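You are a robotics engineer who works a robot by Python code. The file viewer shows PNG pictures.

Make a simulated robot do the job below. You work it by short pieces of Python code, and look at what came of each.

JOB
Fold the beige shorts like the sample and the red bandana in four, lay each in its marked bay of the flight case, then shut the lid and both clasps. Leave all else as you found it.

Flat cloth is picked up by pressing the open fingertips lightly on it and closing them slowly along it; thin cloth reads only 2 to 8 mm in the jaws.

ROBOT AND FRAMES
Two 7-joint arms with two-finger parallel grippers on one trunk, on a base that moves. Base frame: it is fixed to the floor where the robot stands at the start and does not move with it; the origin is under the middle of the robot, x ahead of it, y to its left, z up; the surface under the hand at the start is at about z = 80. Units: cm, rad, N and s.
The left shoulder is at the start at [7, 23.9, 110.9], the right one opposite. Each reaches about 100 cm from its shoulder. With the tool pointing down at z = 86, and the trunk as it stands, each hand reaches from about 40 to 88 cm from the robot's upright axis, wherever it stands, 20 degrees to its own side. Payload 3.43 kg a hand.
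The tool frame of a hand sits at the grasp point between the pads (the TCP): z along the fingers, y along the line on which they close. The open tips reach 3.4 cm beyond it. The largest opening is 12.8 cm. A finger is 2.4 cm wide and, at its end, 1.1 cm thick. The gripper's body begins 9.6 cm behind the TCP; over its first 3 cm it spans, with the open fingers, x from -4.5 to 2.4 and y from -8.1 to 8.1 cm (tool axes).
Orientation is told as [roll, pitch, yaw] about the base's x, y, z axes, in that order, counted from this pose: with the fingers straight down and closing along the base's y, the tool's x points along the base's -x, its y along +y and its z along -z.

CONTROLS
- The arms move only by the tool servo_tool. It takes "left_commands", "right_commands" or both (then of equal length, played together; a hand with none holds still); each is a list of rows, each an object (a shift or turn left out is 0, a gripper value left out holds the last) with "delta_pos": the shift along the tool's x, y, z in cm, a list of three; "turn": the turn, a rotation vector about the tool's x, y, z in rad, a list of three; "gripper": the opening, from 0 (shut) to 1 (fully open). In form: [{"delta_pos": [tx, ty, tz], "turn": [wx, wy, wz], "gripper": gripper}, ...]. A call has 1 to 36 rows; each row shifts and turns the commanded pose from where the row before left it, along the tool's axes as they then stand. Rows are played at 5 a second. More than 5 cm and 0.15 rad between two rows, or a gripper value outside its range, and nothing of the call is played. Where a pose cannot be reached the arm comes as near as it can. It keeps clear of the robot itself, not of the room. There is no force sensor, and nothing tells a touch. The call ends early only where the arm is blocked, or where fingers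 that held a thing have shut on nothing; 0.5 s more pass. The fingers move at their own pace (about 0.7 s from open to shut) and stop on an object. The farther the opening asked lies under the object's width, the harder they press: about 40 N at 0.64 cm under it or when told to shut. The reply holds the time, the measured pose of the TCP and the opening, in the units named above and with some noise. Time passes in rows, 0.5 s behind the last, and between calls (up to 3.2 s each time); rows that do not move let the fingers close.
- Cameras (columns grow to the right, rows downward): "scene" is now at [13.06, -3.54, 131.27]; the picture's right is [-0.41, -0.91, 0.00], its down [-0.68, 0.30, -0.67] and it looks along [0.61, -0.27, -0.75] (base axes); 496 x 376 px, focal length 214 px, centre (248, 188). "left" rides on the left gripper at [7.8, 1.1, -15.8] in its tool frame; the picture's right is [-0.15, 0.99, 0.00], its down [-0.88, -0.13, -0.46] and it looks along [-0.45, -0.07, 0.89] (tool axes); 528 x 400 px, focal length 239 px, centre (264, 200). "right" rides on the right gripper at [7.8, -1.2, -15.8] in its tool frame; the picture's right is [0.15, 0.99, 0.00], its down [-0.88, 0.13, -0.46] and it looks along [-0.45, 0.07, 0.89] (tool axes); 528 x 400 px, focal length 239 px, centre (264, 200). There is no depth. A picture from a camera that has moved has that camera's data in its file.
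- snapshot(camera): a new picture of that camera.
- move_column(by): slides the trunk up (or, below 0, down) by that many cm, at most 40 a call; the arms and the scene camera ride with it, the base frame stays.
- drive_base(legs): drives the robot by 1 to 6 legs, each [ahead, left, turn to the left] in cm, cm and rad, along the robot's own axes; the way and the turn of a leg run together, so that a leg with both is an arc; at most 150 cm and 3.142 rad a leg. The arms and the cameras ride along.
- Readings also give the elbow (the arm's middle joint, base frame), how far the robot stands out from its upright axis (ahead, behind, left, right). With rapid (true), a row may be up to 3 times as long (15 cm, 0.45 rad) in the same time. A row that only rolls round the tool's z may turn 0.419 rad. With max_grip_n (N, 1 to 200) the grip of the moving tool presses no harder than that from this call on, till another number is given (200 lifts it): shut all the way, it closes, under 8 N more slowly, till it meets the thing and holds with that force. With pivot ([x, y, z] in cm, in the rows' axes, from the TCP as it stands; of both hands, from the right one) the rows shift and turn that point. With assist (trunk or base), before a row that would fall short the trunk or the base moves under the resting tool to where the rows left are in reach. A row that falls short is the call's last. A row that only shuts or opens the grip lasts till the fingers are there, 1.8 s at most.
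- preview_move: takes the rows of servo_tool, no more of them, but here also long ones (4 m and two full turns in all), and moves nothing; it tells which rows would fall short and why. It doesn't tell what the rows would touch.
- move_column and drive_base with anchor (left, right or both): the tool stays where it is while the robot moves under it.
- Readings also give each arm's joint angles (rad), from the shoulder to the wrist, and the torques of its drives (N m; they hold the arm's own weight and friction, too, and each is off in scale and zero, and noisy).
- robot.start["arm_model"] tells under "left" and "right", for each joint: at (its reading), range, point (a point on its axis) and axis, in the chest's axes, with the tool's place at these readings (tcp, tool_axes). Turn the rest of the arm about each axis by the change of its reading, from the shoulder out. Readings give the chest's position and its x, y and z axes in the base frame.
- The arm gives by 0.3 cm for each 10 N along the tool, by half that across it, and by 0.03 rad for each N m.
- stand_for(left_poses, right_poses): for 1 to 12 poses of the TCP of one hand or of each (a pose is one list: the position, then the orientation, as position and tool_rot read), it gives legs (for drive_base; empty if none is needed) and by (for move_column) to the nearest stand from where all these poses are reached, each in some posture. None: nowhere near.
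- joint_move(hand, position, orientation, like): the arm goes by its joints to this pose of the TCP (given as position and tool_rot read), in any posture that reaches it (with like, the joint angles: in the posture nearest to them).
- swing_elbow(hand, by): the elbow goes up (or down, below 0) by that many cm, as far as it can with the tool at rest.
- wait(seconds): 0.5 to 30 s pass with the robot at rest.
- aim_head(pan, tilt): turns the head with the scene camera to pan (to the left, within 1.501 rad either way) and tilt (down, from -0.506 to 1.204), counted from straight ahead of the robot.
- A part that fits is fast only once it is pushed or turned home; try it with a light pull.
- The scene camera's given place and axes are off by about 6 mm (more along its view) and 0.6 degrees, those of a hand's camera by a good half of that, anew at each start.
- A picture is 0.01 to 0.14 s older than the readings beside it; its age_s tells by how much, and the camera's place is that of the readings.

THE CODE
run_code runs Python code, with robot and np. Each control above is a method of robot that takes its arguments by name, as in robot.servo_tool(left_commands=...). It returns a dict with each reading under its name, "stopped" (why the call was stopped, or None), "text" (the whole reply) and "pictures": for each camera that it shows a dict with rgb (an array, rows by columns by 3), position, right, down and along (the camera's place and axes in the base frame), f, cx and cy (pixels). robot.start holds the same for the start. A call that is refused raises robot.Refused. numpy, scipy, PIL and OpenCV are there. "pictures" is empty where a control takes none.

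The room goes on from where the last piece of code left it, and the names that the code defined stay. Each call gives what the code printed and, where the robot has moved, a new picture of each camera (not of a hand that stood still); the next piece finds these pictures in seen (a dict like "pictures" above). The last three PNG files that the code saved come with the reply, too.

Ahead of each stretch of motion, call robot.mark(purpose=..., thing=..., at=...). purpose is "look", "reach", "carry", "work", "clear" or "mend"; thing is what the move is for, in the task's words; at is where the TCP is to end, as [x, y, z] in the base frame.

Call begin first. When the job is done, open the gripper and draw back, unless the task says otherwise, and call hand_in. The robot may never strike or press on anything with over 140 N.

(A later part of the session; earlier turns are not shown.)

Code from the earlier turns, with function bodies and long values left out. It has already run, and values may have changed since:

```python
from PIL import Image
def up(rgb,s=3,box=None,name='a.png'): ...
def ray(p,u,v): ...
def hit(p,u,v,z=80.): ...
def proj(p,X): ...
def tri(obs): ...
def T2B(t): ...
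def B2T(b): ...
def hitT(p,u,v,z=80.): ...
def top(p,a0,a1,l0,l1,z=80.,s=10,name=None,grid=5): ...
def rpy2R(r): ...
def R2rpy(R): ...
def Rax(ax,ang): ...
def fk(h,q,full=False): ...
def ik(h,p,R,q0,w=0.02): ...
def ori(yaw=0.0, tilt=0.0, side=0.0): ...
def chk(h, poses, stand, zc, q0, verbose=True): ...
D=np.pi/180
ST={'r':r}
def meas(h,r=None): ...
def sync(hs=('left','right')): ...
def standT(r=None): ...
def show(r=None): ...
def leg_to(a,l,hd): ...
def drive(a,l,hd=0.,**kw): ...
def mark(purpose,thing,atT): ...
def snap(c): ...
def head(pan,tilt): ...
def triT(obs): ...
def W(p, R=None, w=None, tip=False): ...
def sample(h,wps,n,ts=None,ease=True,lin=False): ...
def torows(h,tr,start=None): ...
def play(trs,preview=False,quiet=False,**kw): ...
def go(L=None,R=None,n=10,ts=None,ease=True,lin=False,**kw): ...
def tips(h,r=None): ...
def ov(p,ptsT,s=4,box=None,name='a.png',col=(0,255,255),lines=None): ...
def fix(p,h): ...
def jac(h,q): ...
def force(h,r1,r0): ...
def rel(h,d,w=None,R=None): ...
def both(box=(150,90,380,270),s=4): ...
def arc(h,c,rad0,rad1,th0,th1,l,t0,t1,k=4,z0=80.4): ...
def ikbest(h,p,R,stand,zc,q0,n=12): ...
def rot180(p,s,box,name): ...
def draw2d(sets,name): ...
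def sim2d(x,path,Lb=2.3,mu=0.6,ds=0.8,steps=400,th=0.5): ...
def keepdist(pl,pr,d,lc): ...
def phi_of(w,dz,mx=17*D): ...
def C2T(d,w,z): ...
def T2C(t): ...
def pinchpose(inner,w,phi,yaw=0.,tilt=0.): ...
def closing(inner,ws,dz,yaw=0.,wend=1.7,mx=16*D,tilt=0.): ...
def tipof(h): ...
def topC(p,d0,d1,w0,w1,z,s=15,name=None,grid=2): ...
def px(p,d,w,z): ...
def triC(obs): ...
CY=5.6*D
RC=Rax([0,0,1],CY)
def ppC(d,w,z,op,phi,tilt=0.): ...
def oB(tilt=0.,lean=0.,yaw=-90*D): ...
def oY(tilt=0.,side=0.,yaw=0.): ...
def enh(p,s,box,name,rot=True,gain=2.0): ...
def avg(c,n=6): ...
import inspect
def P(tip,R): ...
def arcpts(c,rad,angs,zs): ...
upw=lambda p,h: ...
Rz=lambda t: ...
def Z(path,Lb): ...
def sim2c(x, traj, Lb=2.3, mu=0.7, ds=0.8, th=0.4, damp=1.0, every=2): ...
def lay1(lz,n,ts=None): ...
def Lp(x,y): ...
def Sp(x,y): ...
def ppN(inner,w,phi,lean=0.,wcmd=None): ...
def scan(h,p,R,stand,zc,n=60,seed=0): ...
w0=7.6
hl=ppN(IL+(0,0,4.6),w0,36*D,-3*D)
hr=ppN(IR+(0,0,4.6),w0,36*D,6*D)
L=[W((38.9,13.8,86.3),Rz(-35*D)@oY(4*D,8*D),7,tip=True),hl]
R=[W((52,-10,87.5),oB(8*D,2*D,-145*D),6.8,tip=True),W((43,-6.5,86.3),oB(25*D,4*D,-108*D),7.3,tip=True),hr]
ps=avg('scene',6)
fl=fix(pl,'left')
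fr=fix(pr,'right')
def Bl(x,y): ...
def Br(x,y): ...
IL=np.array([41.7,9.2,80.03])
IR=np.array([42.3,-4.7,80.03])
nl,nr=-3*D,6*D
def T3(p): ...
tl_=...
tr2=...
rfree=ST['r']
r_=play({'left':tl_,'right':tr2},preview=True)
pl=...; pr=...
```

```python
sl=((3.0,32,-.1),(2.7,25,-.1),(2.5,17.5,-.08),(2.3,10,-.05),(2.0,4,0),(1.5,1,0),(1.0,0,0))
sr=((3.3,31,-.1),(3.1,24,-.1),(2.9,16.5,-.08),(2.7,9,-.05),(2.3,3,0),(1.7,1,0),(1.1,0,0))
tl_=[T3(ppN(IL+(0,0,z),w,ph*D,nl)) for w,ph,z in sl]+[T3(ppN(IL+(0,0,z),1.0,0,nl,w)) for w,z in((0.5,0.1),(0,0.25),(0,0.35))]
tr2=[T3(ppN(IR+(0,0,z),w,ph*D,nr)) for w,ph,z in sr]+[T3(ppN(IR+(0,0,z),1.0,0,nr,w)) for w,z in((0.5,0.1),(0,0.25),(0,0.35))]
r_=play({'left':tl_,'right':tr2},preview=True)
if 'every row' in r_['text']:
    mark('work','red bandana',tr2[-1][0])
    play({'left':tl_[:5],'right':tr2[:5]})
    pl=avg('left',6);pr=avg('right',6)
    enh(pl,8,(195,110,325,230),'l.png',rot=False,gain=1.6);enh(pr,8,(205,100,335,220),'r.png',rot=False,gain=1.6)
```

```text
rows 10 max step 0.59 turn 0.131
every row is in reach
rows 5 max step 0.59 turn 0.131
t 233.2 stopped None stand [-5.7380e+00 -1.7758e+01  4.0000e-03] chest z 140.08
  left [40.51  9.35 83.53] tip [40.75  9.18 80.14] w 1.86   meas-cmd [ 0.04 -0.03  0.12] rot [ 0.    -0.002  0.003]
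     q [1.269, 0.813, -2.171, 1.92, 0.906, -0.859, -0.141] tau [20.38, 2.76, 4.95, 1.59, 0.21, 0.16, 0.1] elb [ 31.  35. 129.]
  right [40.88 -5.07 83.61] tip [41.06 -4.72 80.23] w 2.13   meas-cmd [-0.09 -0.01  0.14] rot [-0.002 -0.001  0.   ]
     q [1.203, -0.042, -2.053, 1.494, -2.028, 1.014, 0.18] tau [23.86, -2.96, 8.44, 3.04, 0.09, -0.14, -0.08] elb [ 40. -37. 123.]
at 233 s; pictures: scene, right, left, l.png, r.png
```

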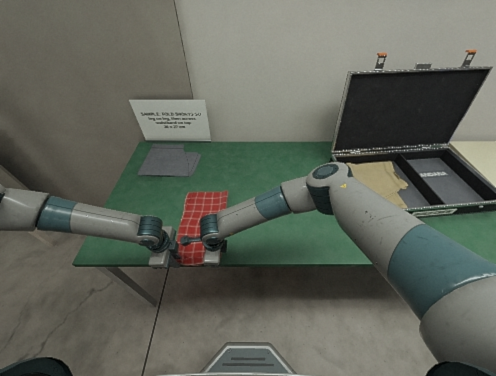

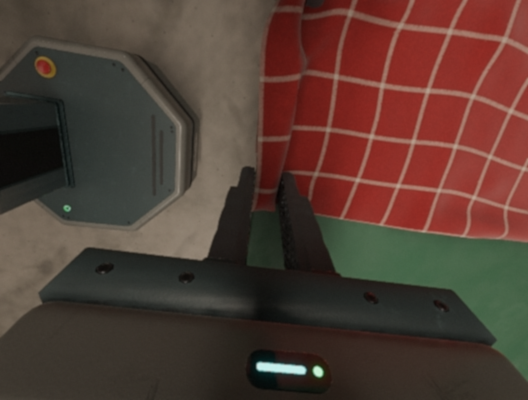

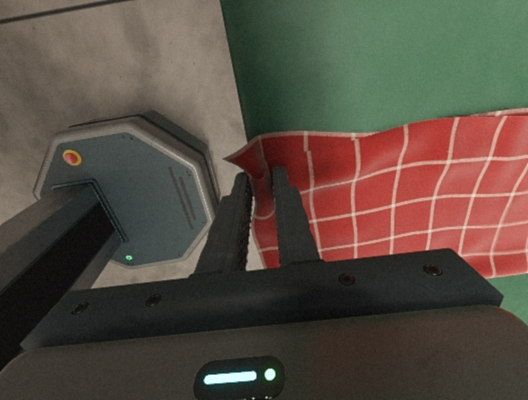

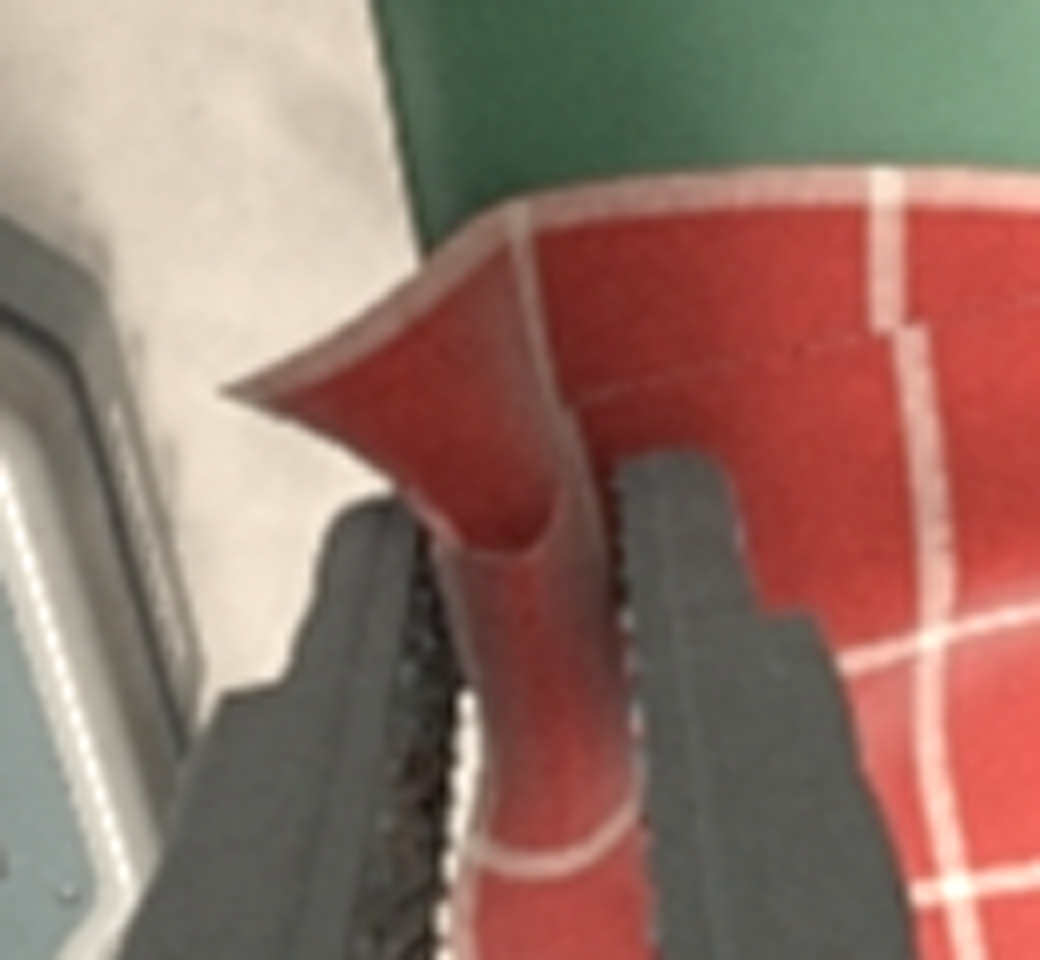

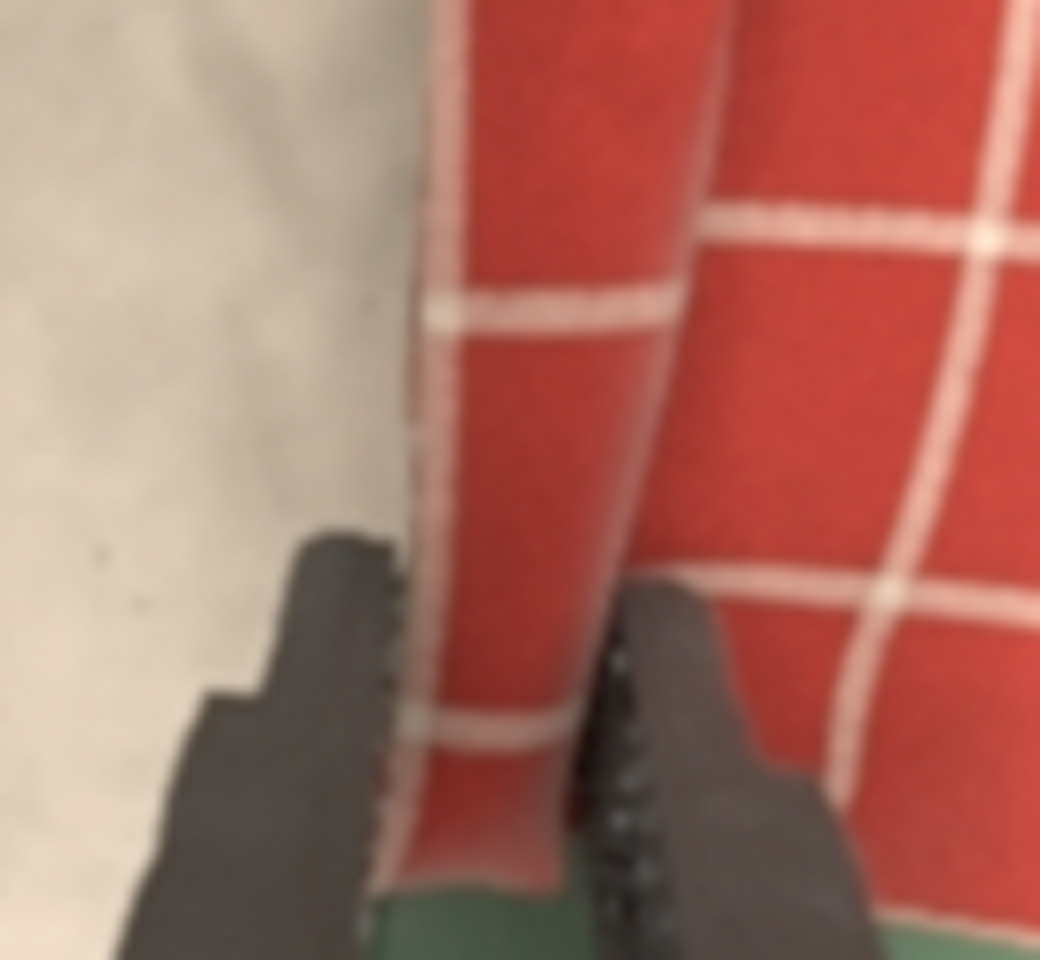

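```python
play({'left':tl_[5:],'right':tr2[5:]})
tl=tipof('left');tr_=tipof('right')
L=[W(tl+(0.2,0,2.5),oB(0,nl),tip=True),W(tl+(2.5,0,10),oB(0,nl),tip=True)]
R=[W(tr_+(0.1,0,2.5),oB(0,nr),tip=True),W(tr_+(2.0,0,10),oB(0,nr),tip=True)]
mark('carry','red bandana',R[-1][0])
go(L,R,n=6,ts=[3,7])
pl=avg('left',6);pr=avg('right',6);ps=avg('scene',6)
enh(pl,4,(170,60,450,280),'l.png',rot=False,gain=1.6);enh(pr,4,(170,0,450,240),'r.png',rot=False,gain=1.6);enh(ps,8,(150,180,260,290),'s.png',rot=False,gain=1.6)
```

```text
rows 5 max step 0.43 turn 0.052
t 235.6 stopped None stand [-5.7380e+00 -1.7758e+01  4.0000e-03] chest z 140.09
  left [41.22  9.25 83.85] tip [41.22  9.07 80.45] w 0.27   meas-cmd [ 0.02 -0.13  0.01] rot [0.    0.    0.004]
     q [1.304, 0.785, -2.182, 1.868, 1.07, -0.85, -0.248] tau [22.14, 2.92, 6.47, 0.87, 0.09, -0.06, 0.13] elb [ 32.  34. 130.]
  right [41.79 -5.08 83.87] tip [41.79 -4.72 80.49] w 1.02   meas-cmd [-0.01 -0.02 -0.02] rot [0.    0.    0.001]
     q [1.204, -0.037, -2.028, 1.445, -1.932, 1.007, 0.082] tau [24.82, -3.06, 9.02, 3.5, 0.12, -0.11, -0.02] elb [ 41. -38. 124.]
rows 6 max step 3.24 turn 0.000
t 237.5 stopped None stand [-5.7380e+00 -1.7758e+01  4.0000e-03] chest z 140.01
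  left [43.68  9.26 93.87] tip [43.68  9.08 90.47] w 0.27   meas-cmd [-0.02 -0.12  0.03] rot [0.    0.    0.002]
     q [1.503, 0.846, -2.152, 1.993, 1.248, -0.974, -0.319] tau [23.81, 0.73, 6.69, 0.76, 0.13, -0.05, 0.04] elb [ 32.  36. 136.]
  right [43.81 -5.04 93.92] tip [43.81 -4.69 90.54] w 1.02   meas-cmd [0.01 0.01 0.03] rot [0.    0.    0.001]
     q [1.358, 0.005, -1.93, 1.585, -1.817, 1.117, 0.091] tau [26.61, -1.66, 10.06, 3.2, 0.12, -0.19, 0.0] elb [ 43. -39. 130.]
at 237 s; pictures: scene, right, left, l.png, r.png, s.png
```

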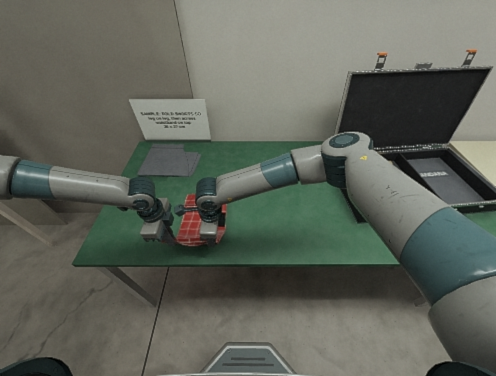

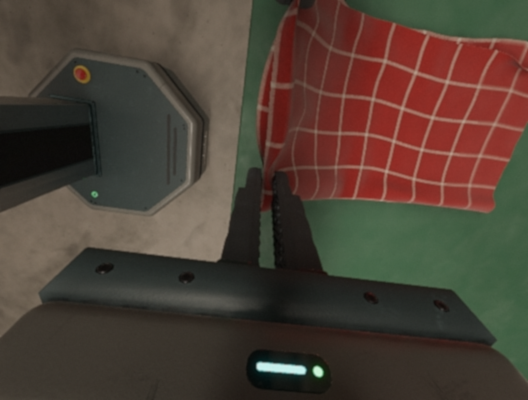

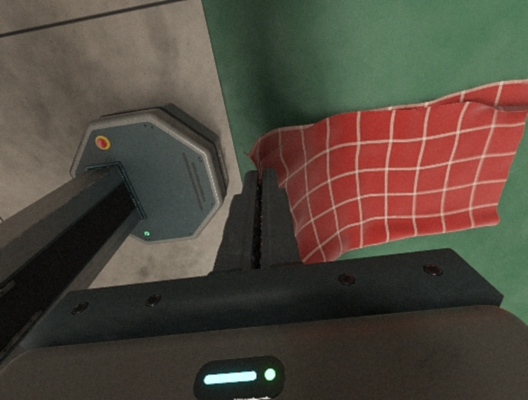

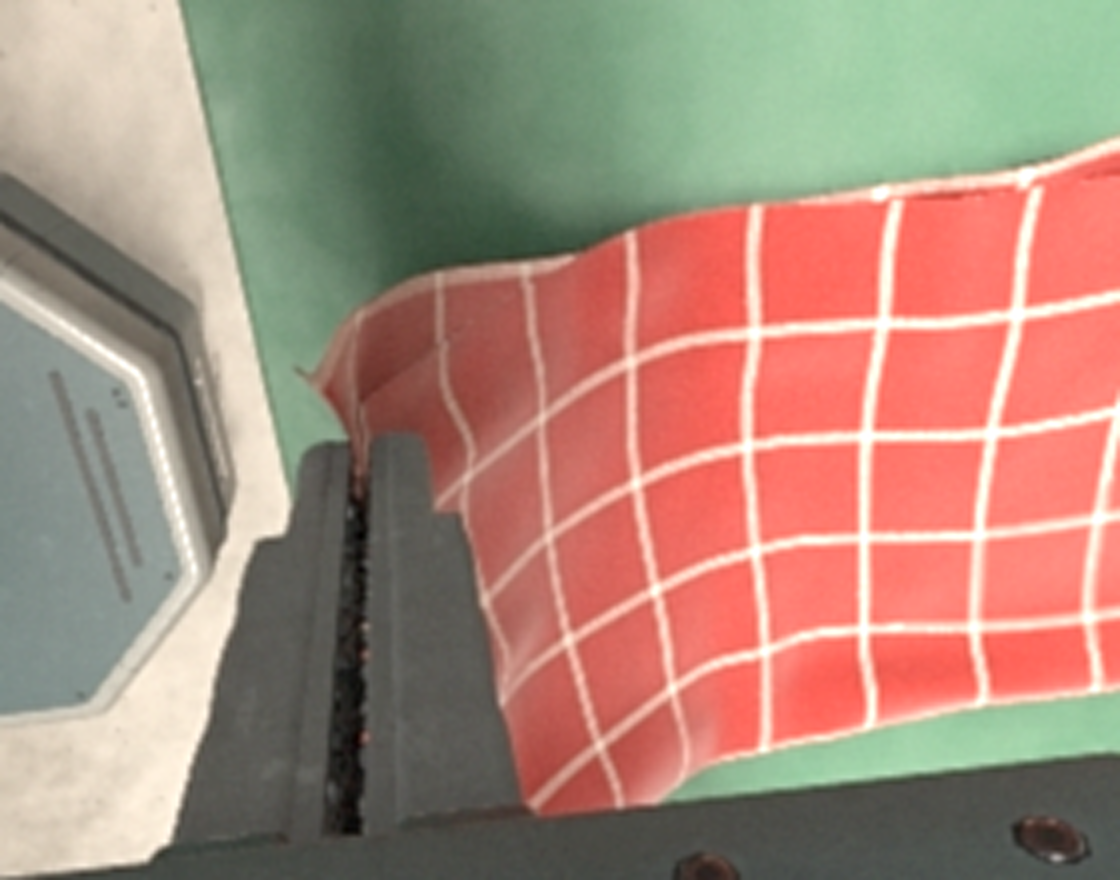

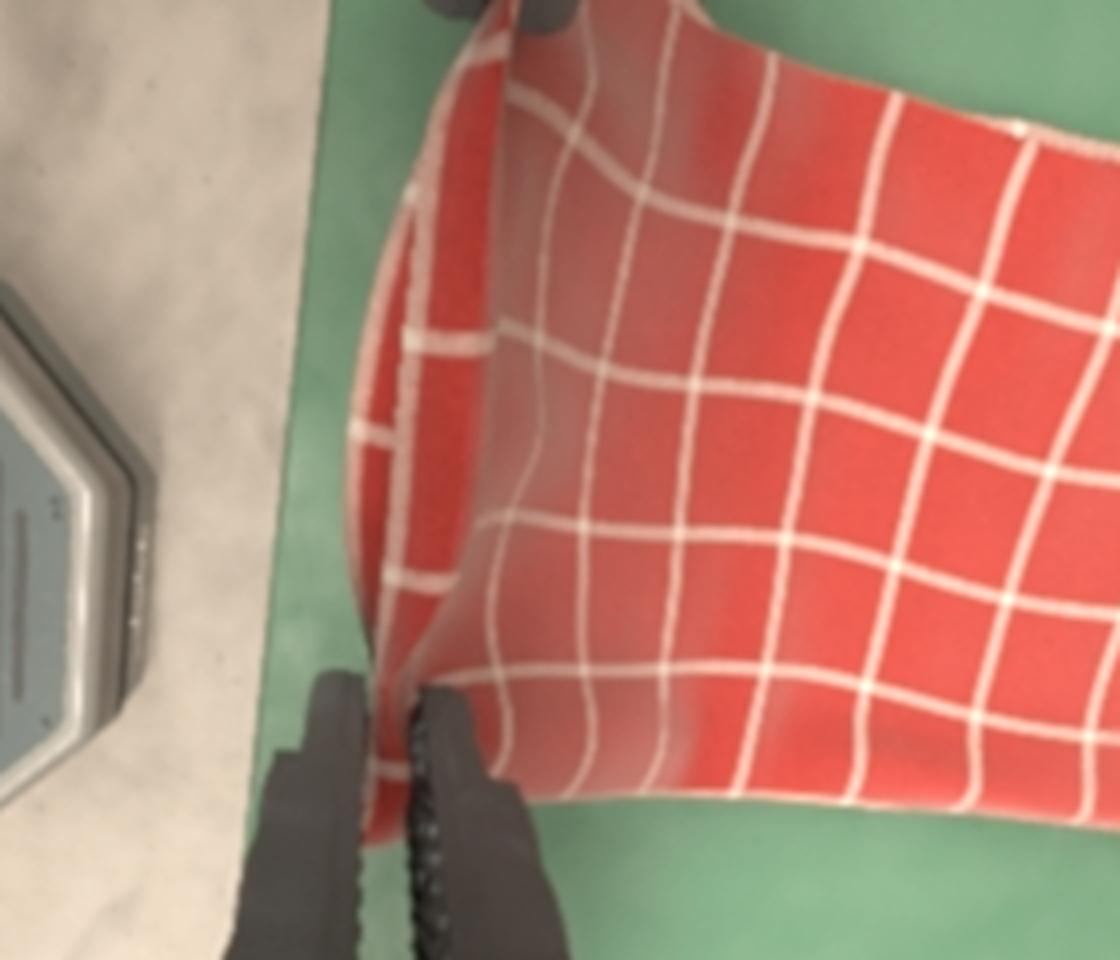

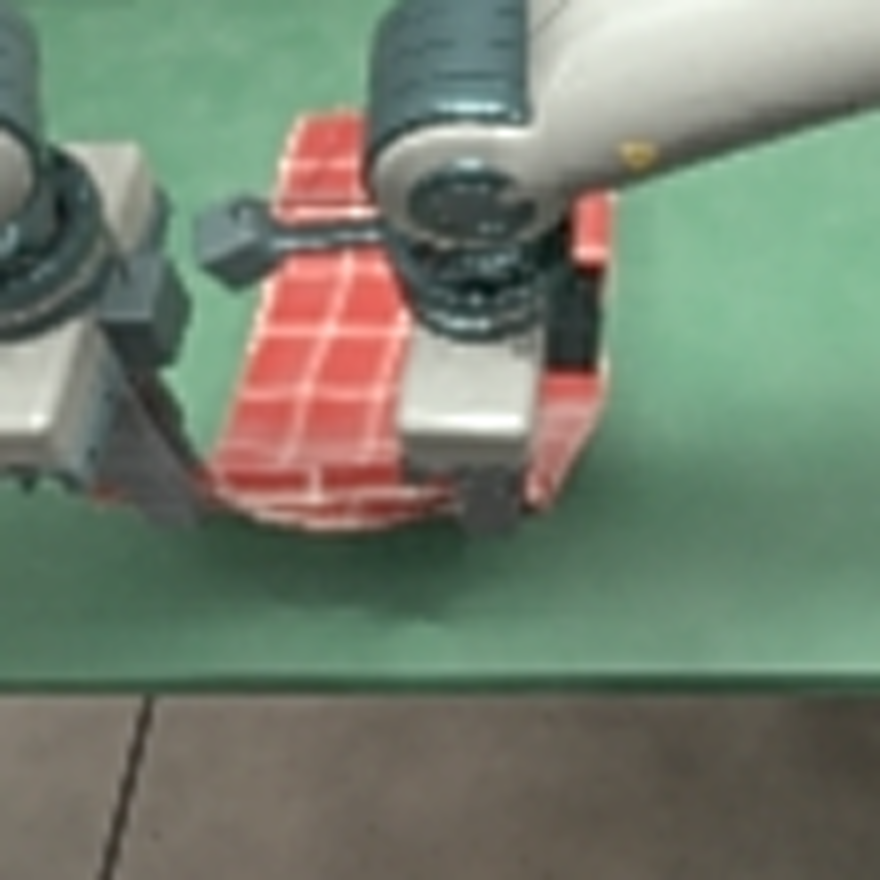

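```python
r=ST['r'];ql=r['left_joint angles'];qr=r['right_joint angles']
def PC(d,w,z,tilt,lean): R=RC@oB(tilt*D,lean*D);return P(C2T(d,w,z),R)
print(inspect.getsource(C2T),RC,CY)
for stand,zc in(((15,-108,CY),140),((15,-108,CY),133)):
    print(stand,zc)
    pts=[(2,126,0),(7.5,116.5,4),(29.5,98.5,14),(22,90,10),(13.5,82.3,0)]
    chk('left',[PC(d,45.2,z,t,-3) for d,z,t in pts],stand,zc,[1.7,0.2,-1.4,1.9,1.6,-1.7,0.2])
    chk('right',[PC(d,59,z,t,6) for d,z,t in pts],stand,zc,[1.75,0.7,-1.5,2,-1.3,1.6,-0.2])
L=[W((47.5,9.2,103),oB(0,nl),tip=True),W((49.5,7.5,116),oB(0,nl),tip=True),W((47.5,-8,124),oB(0,nl),tip=True),W((44.5,-24.8,126),oB(0,nl),tip=True)]
R=[W((47.6,-4.7,103),oB(0,nr),tip=True),W((49.6,-6.4,116),oB(0,nr),tip=True),W((47.5,-21.9,124),oB(0,nr),tip=True),W((44.5,-38.7,126),oB(0,nr),tip=True)]
r_=go(L,R,n=22,preview=True)
```

```text
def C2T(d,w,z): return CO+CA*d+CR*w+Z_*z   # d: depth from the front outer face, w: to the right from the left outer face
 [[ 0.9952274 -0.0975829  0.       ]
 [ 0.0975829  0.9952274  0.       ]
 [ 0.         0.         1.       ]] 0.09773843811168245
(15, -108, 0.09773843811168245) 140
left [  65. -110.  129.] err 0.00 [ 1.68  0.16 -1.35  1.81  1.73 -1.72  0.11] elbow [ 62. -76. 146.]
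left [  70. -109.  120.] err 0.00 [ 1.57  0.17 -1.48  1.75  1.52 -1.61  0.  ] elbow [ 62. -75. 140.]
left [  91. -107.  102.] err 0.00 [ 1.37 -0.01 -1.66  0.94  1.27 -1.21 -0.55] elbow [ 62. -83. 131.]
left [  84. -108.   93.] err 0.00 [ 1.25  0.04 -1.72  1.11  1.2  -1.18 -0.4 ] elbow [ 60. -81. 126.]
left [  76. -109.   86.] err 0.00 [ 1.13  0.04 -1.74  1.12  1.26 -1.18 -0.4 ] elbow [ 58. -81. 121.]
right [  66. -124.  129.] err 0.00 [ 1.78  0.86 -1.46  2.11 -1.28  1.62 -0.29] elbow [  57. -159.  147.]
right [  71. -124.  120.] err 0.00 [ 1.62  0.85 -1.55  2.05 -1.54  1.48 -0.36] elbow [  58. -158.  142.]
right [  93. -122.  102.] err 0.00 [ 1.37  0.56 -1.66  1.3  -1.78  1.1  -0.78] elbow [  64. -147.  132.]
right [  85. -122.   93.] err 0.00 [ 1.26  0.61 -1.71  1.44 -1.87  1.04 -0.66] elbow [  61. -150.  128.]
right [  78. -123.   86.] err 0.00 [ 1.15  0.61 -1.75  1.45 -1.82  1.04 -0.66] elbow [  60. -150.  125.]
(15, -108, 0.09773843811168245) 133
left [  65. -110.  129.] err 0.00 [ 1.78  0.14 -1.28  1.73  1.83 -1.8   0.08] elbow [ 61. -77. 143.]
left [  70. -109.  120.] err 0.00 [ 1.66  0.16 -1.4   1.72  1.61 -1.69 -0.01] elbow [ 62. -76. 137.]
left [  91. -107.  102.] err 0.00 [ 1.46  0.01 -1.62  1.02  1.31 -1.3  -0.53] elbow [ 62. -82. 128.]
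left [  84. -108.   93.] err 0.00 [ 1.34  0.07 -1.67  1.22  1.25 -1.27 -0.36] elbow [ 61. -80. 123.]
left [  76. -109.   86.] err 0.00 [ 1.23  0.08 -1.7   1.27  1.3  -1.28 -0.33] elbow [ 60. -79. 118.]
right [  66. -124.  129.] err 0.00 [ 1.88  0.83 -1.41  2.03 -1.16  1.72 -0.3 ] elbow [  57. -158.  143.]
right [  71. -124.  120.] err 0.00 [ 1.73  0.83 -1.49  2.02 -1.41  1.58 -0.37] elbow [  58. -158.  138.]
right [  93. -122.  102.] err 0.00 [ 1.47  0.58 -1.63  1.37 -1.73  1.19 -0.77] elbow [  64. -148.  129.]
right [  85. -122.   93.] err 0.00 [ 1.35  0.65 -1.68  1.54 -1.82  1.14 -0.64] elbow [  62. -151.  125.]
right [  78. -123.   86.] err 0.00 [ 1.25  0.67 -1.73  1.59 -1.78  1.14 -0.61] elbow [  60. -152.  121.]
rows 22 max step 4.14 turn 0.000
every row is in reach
at 237 s; pictures: scene
```

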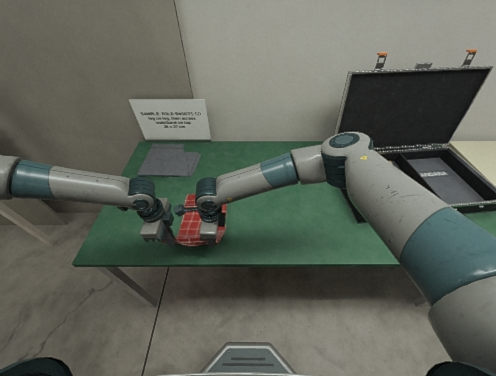

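```python
mark('carry','red bandana',R[-1][0])
go(L,R,n=22)
pl=avg('left',6);pr=avg('right',6);ps=avg('scene',6)
enh(pl,6,(190,60,340,200),'l.png',rot=False,gain=1.6);enh(pr,6,(200,0,350,200),'r.png',rot=False,gain=1.6);enh(ps,6,(220,130,380,300),'s.png',rot=False,gain=1.6)
```

```text
rows 22 max step 4.14 turn 0.000
t 243.2 stopped None stand [-5.7380e+00 -1.7758e+01  4.0000e-03] chest z 140.01
  left [ 44.45 -24.74 129.41] tip [ 44.46 -24.91 126.01] w 0.27   meas-cmd [-0.05 -0.12  0.01] rot [0.001 0.    0.002]
     q [2.037, 0.166, -1.773, 1.794, 1.998, -1.314, -0.028] tau [26.56, 2.71, 8.91, -4.74, 0.25, -0.07, 0.05] elb [ 40.  10. 159.]
  right [ 44.42 -39.1  129.34] tip [ 44.42 -38.74 125.96] w 1.02   meas-cmd [-0.08 -0.05 -0.04] rot [0.002 0.    0.001]
     q [1.868, 0.855, -1.571, 2.096, -1.26, 1.564, -0.318] tau [21.61, -2.55, 9.84, -0.39, 0.16, -0.12, -0.06] elb [ 30. -72. 149.]
at 243 s; pictures: scene, right, left, l.png, r.png, s.png
```

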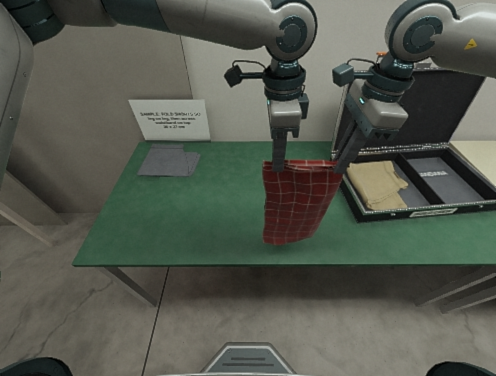

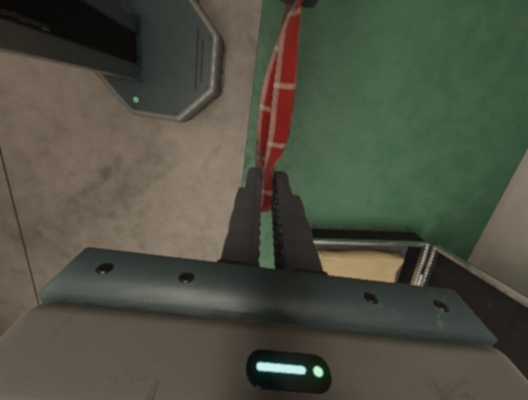

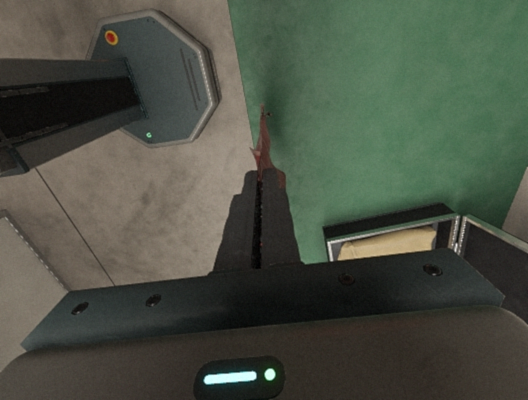

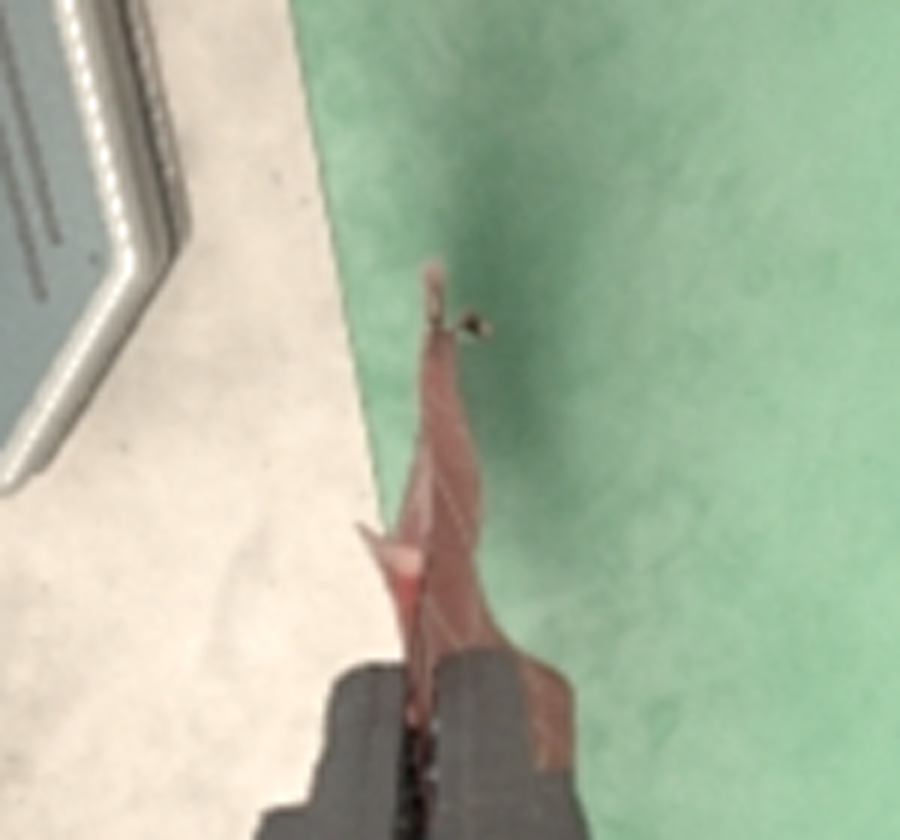

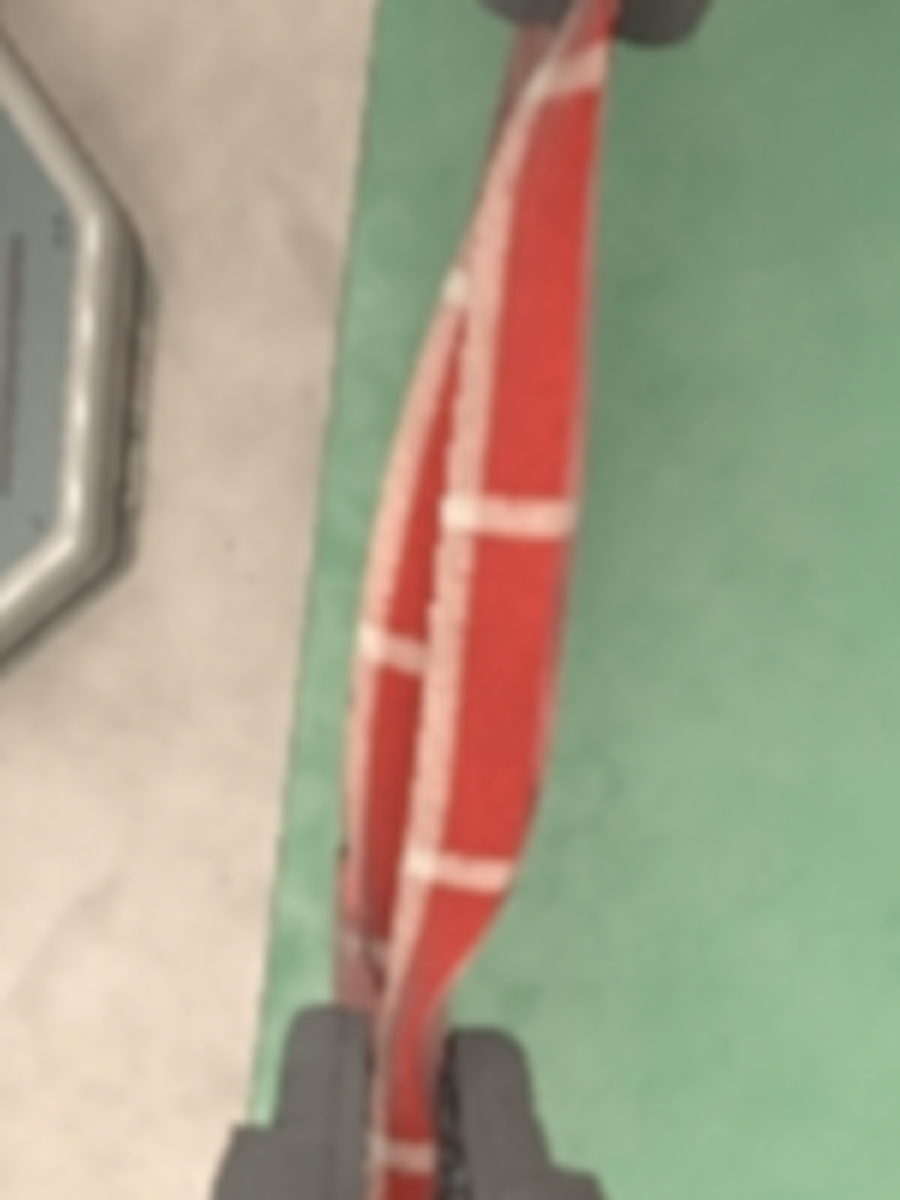

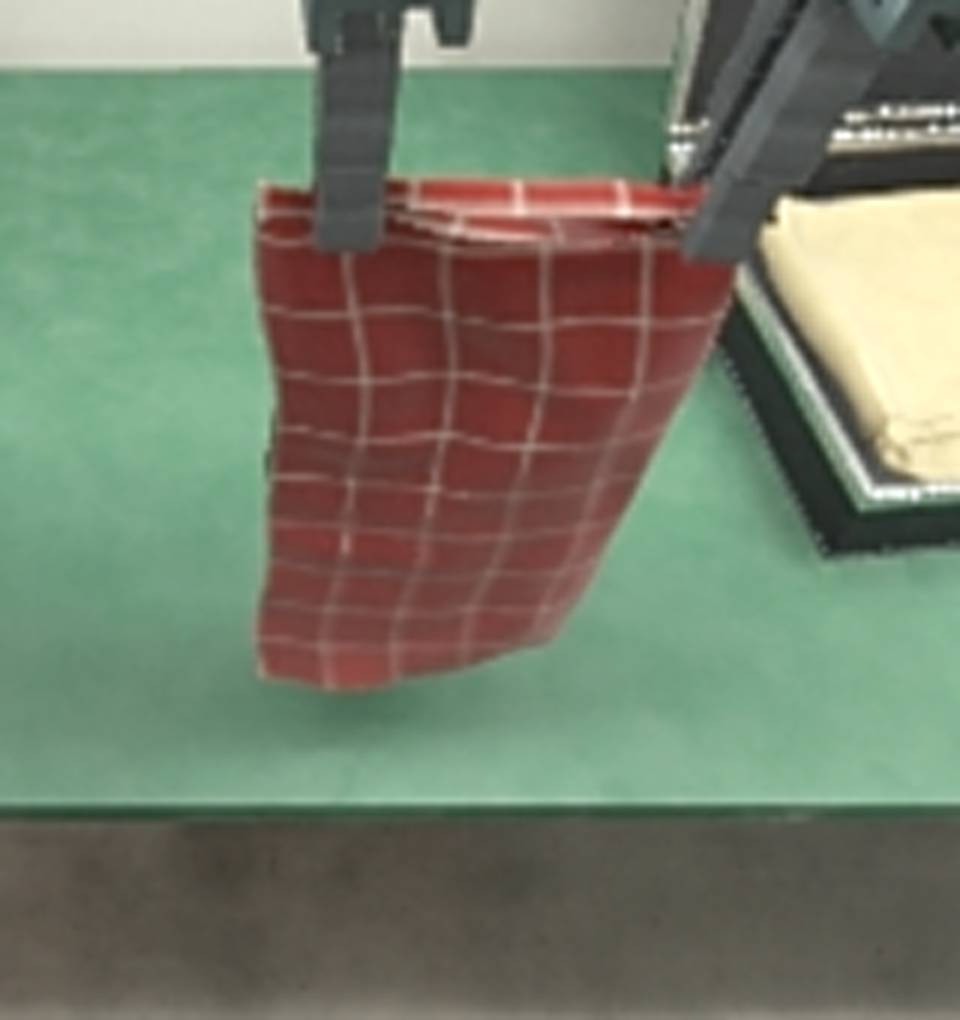

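```python
print('left corner',triT([(pl,261.8,103.3),(ps,262.9,242.1)]))
for z in(89,90,91): print(z,np.round(hitT(ps,262.9,242.1,z),1),np.round(hitT(ps,311.6,236.3,z),1),np.round(hitT(ps,277,244.5,z),1))
up(pl['rgb'],3,(0,150,300,400),'l.png')
for z in(0,20,45,75): print(z,[np.round(hitT(pl,u,v,z),0) for u,v in((3,212),(68,295),(0,330))])
up(ps['rgb'],4,(330,130,496,376),'s.png')
for u,v in((417,306),(440,313),(470,300)): print(np.round(hitT(ps,u,v,0),0))
```

```text
left corner (array([ 44.2, -23.7,  89.5]), [[np.float64(-0.1), np.float64(-0.6)], [np.float64(0.4), np.float64(-0.1)]])
89 [ 44.4 -23.6  89. ] [ 46.7 -41.7  89. ] [ 43.4 -28.6  89. ]
90 [ 43.9 -23.5  90. ] [ 46.1 -41.3  90. ] [ 42.9 -28.4  90. ]
91 [ 43.4 -23.4  91. ] [ 45.6 -41.   91. ] [ 42.4 -28.3  91. ]
0 [array([-152.,  -82.,    0.]), array([-155., -171.,    0.]), array([-252., -210.,    0.])]
20 [array([-125.,  -72.,   20.]), array([-128., -150.,   20.]), array([-211., -184.,   20.])]
45 [array([-91., -61.,  45.]), array([ -93., -123.,   45.]), array([-160., -150.,   45.])]
75 [array([-50., -48.,  75.]), array([-51., -91.,  75.]), array([ -98., -110.,   75.])]
[  43. -131.   -0.]
[  39. -144.    0.]
[  46. -169.    0.]
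at 243 s; pictures: l.png, s.png
```

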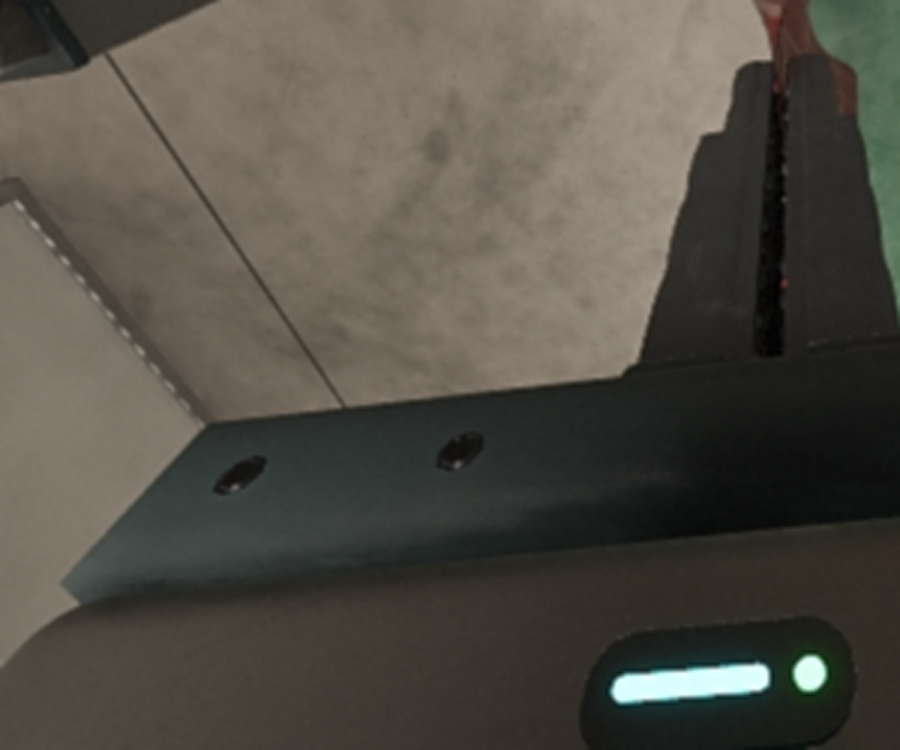

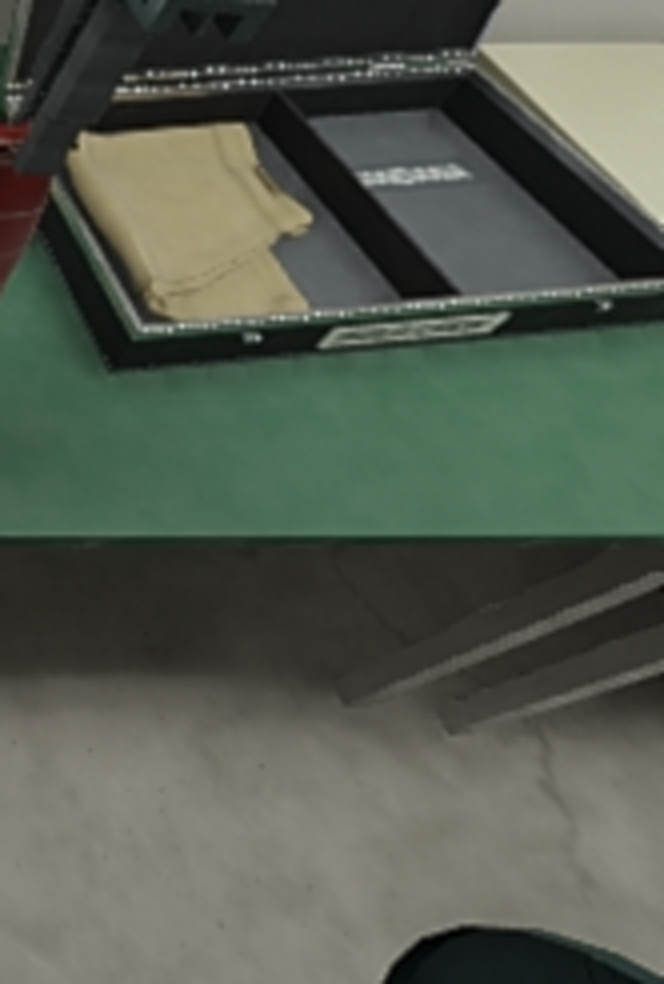

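```python
st=C2T(-47.6,37.3,0);print(st)
mark('carry','red bandana',C2T(2.6,58.3,129.4))
drive(st[0],st[1],CY)
print(T2C(tipof('left')),T2C(tipof('right')))
pl=avg('left',6);pr=avg('right',6);ps=avg('scene',6)
up(ps['rgb'],3,None,'s.png')
a=topC(ps,-6,42,30,70,88.4,s=14);b=topC(pl,-6,42,30,70,88.4,s=14);c=topC(pr,-6,42,30,70,88.4,s=14)
Image.fromarray(np.hstack([a,b,c])).save('t.png')
```

```text
[  14.56701792 -107.06692805    0.        ]
t 248.6 stopped None stand [ 1.34440e+01 -1.07735e+02  8.00000e-02] chest z 140.01
  left [  63.85 -110.33  129.42] tip [  63.87 -110.51  126.02] w 0.27   meas-cmd [0. 0. 0.] rot [0. 0. 0.]
     q [2.037, 0.166, -1.773, 1.794, 1.998, -1.314, -0.03] tau [25.98, 1.68, 8.69, -4.56, 0.27, -0.09, 0.05] elb [ 56. -76. 159.]
  right [  65.   -124.59  129.41] tip [  64.97 -124.24  126.03] w 1.02   meas-cmd [0. 0. 0.] rot [0. 0. 0.]
     q [1.869, 0.853, -1.571, 2.096, -1.26, 1.564, -0.316] tau [21.3, -1.82, 9.51, -0.91, 0.07, -0.1, -0.09] elb [  54. -159.  149.]
[  1.1  45.5 126. ] [  0.9  59.3 126. ]
at 250 s; pictures: scene, right, left, s.png, t.png
```

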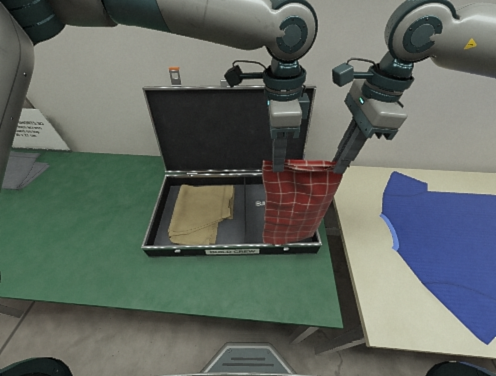

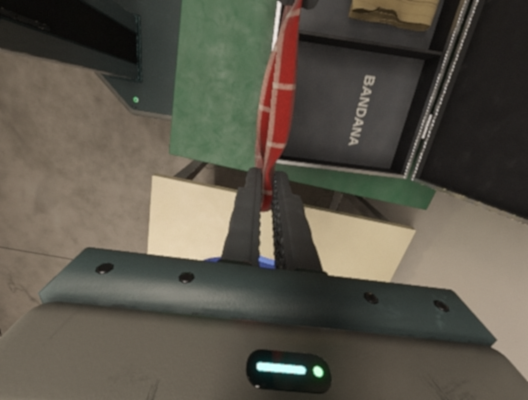

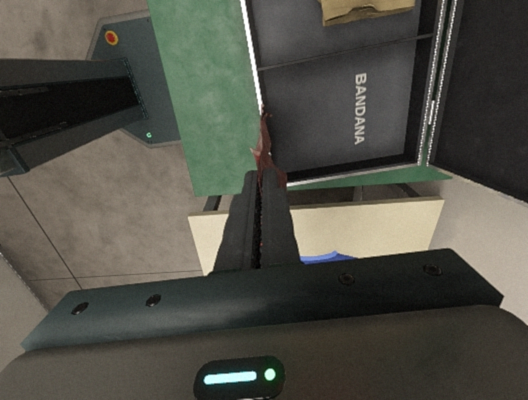

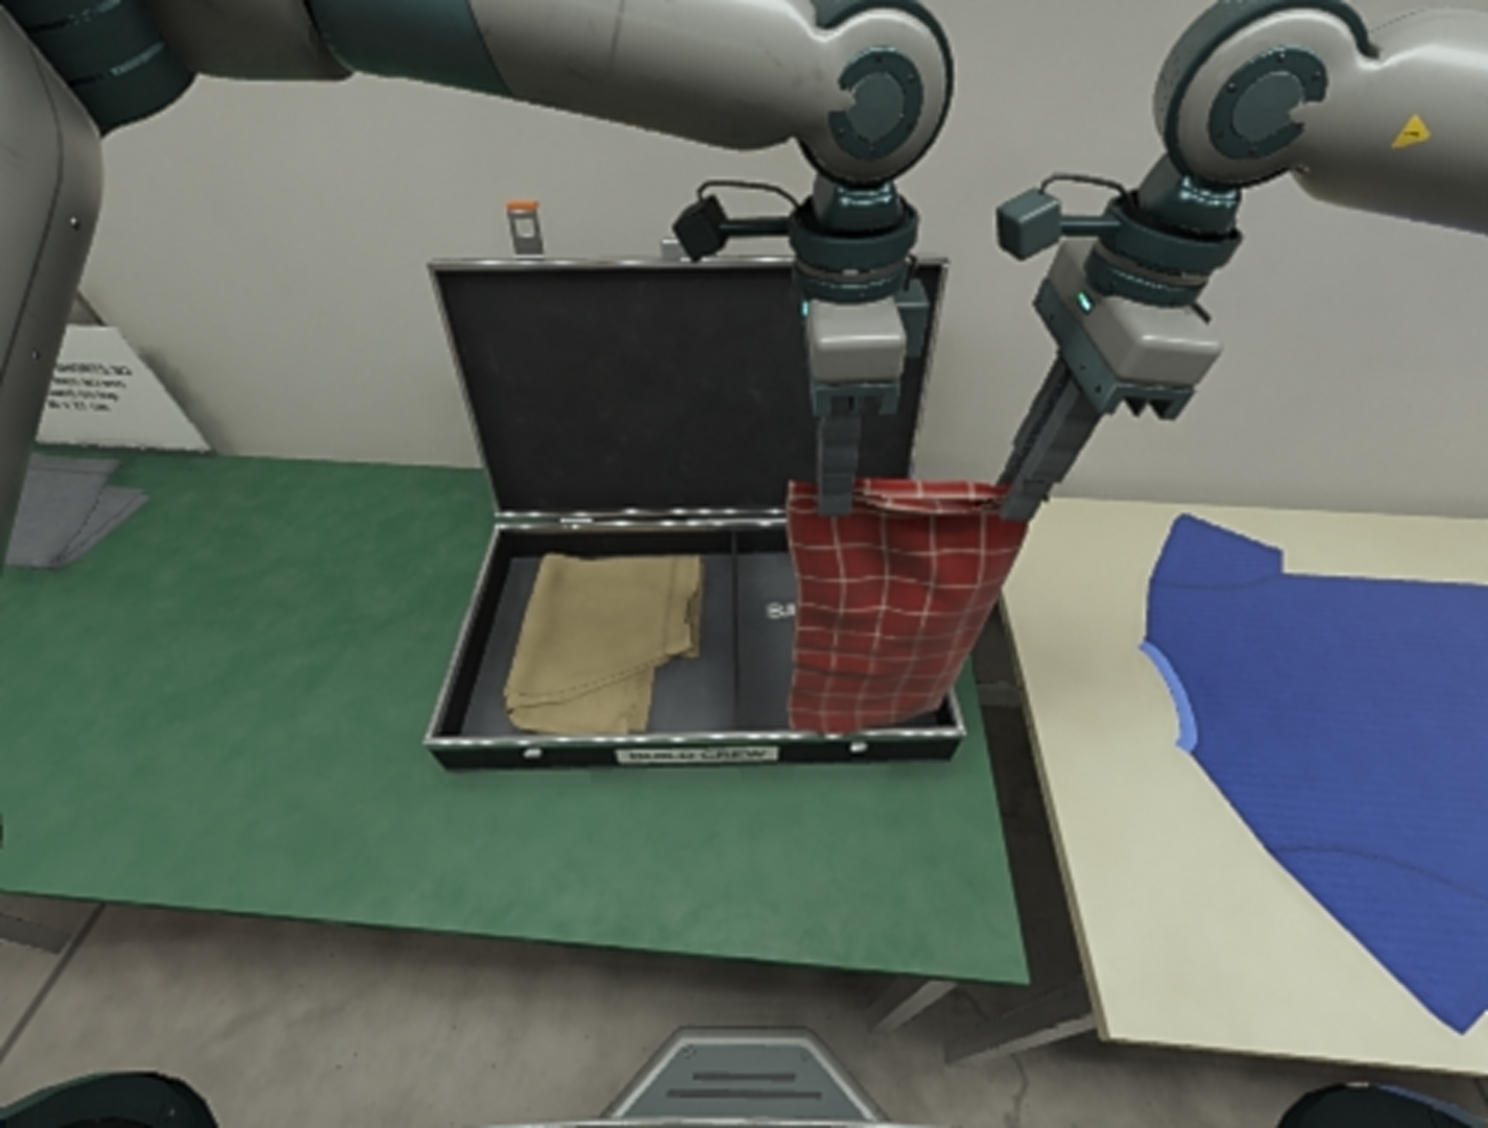

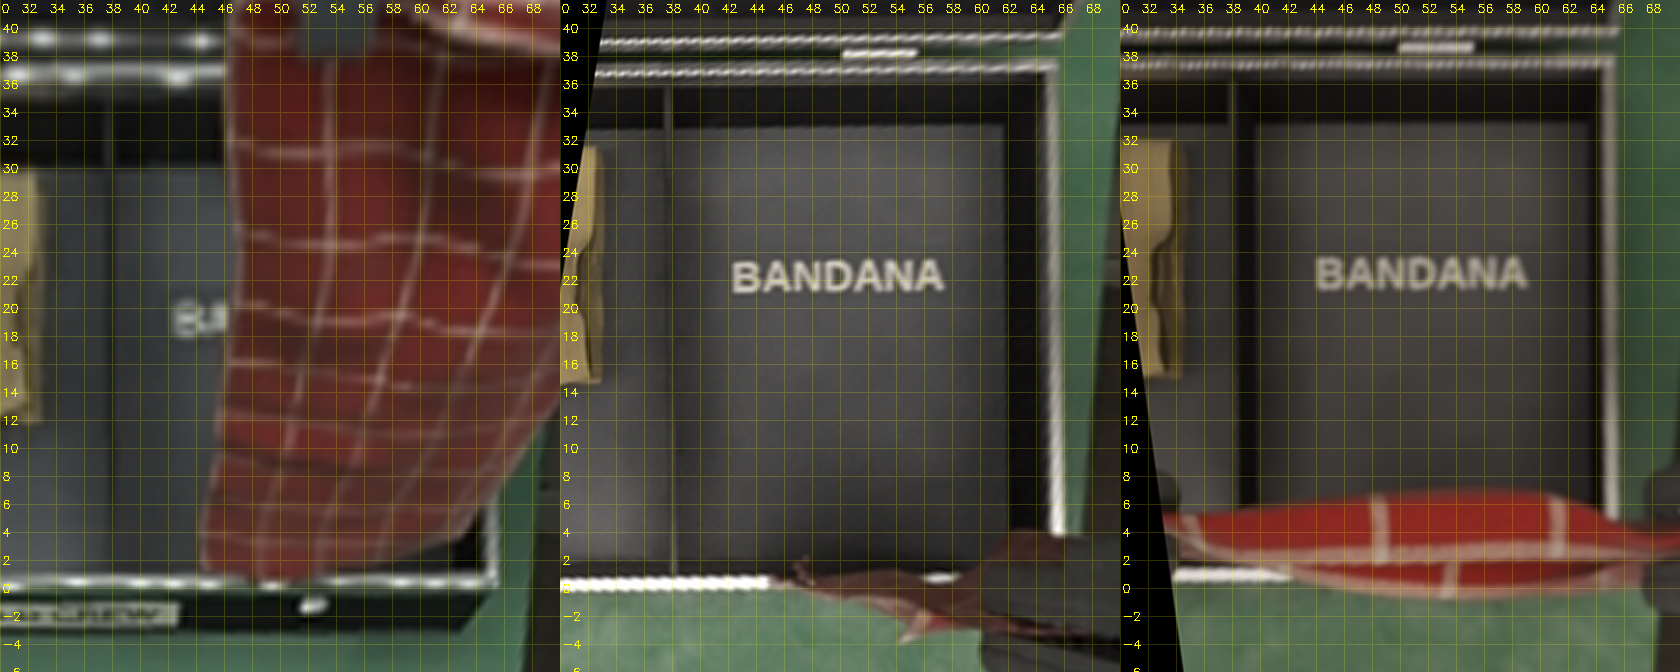

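```python
def WC(d,w,z,tilt,lean,op=None): return W(C2T(d,w,z),RC@oB(tilt*D,lean*D),op,tip=True)
pts=[(3.9,0.4,125.6,0),(5.4,1.0,121.5,1),(7.6,1.3,118.5,3),(13.6,1.3,115,6),(22,1.3,106.8,11),(30.5,1.3,98.6,15)]
L=[WC(d,45.5-s,z,t,-3) for d,s,z,t in pts];R=[WC(d,59.3-s,z,t,6) for d,s,z,t in pts]
ts=np.cumsum([3.5,4.8,4.2,7.5,11.7,11.8])
r_=go(L,R,n=21,ts=ts,preview=True)
if 'every row' in r_['text']:
    mark('carry','red bandana',R[-1][0])
    go(L,R,n=21,ts=ts)
    pl=avg('left',6);pr=avg('right',6);ps=avg('scene',6)
    a=topC(ps,-2,40,34,68,81.2,s=16);b=topC(pl,-2,40,34,68,81.2,s=16);c=topC(pr,-2,40,34,68,81.2,s=16)
    Image.fromarray(np.hstack([a,b,c])).save('t.png')
    enh(ps,8,(230,140,340,260),'s.png',rot=False,gain=1.6)
```

```text
rows 21 max step 2.69 turn 0.022
every row is in reach
rows 21 max step 2.69 turn 0.022
t 254.6 stopped None stand [ 1.34440e+01 -1.07735e+02  8.00000e-02] chest z 140.22
  left [  92.14 -106.35  101.84] tip [  93.03 -106.44   98.56] w 0.27   meas-cmd [ 0.06 -0.13 -0.04] rot [ 0.004  0.    -0.003]
     q [1.51, -0.045, -2.0, 0.874, 1.599, -1.011, -0.581] tau [33.82, 0.15, 5.96, -4.05, -0.06, 0.27, 0.0] elb [ 61. -85. 136.]
  right [  93.56 -120.56  101.82] tip [  94.41 -120.13   98.56] w 0.93   meas-cmd [ 0.08 -0.08 -0.05] rot [-0.001 -0.002 -0.   ]
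     q [1.405, 0.48, -1.7, 1.196, -1.747, 1.058, -0.829] tau [30.54, 1.93, 9.63, 1.55, 0.01, -0.34, -0.03] elb [  62. -145.  133.]
at 255 s; pictures: scene, right, left, t.png, s.png
```

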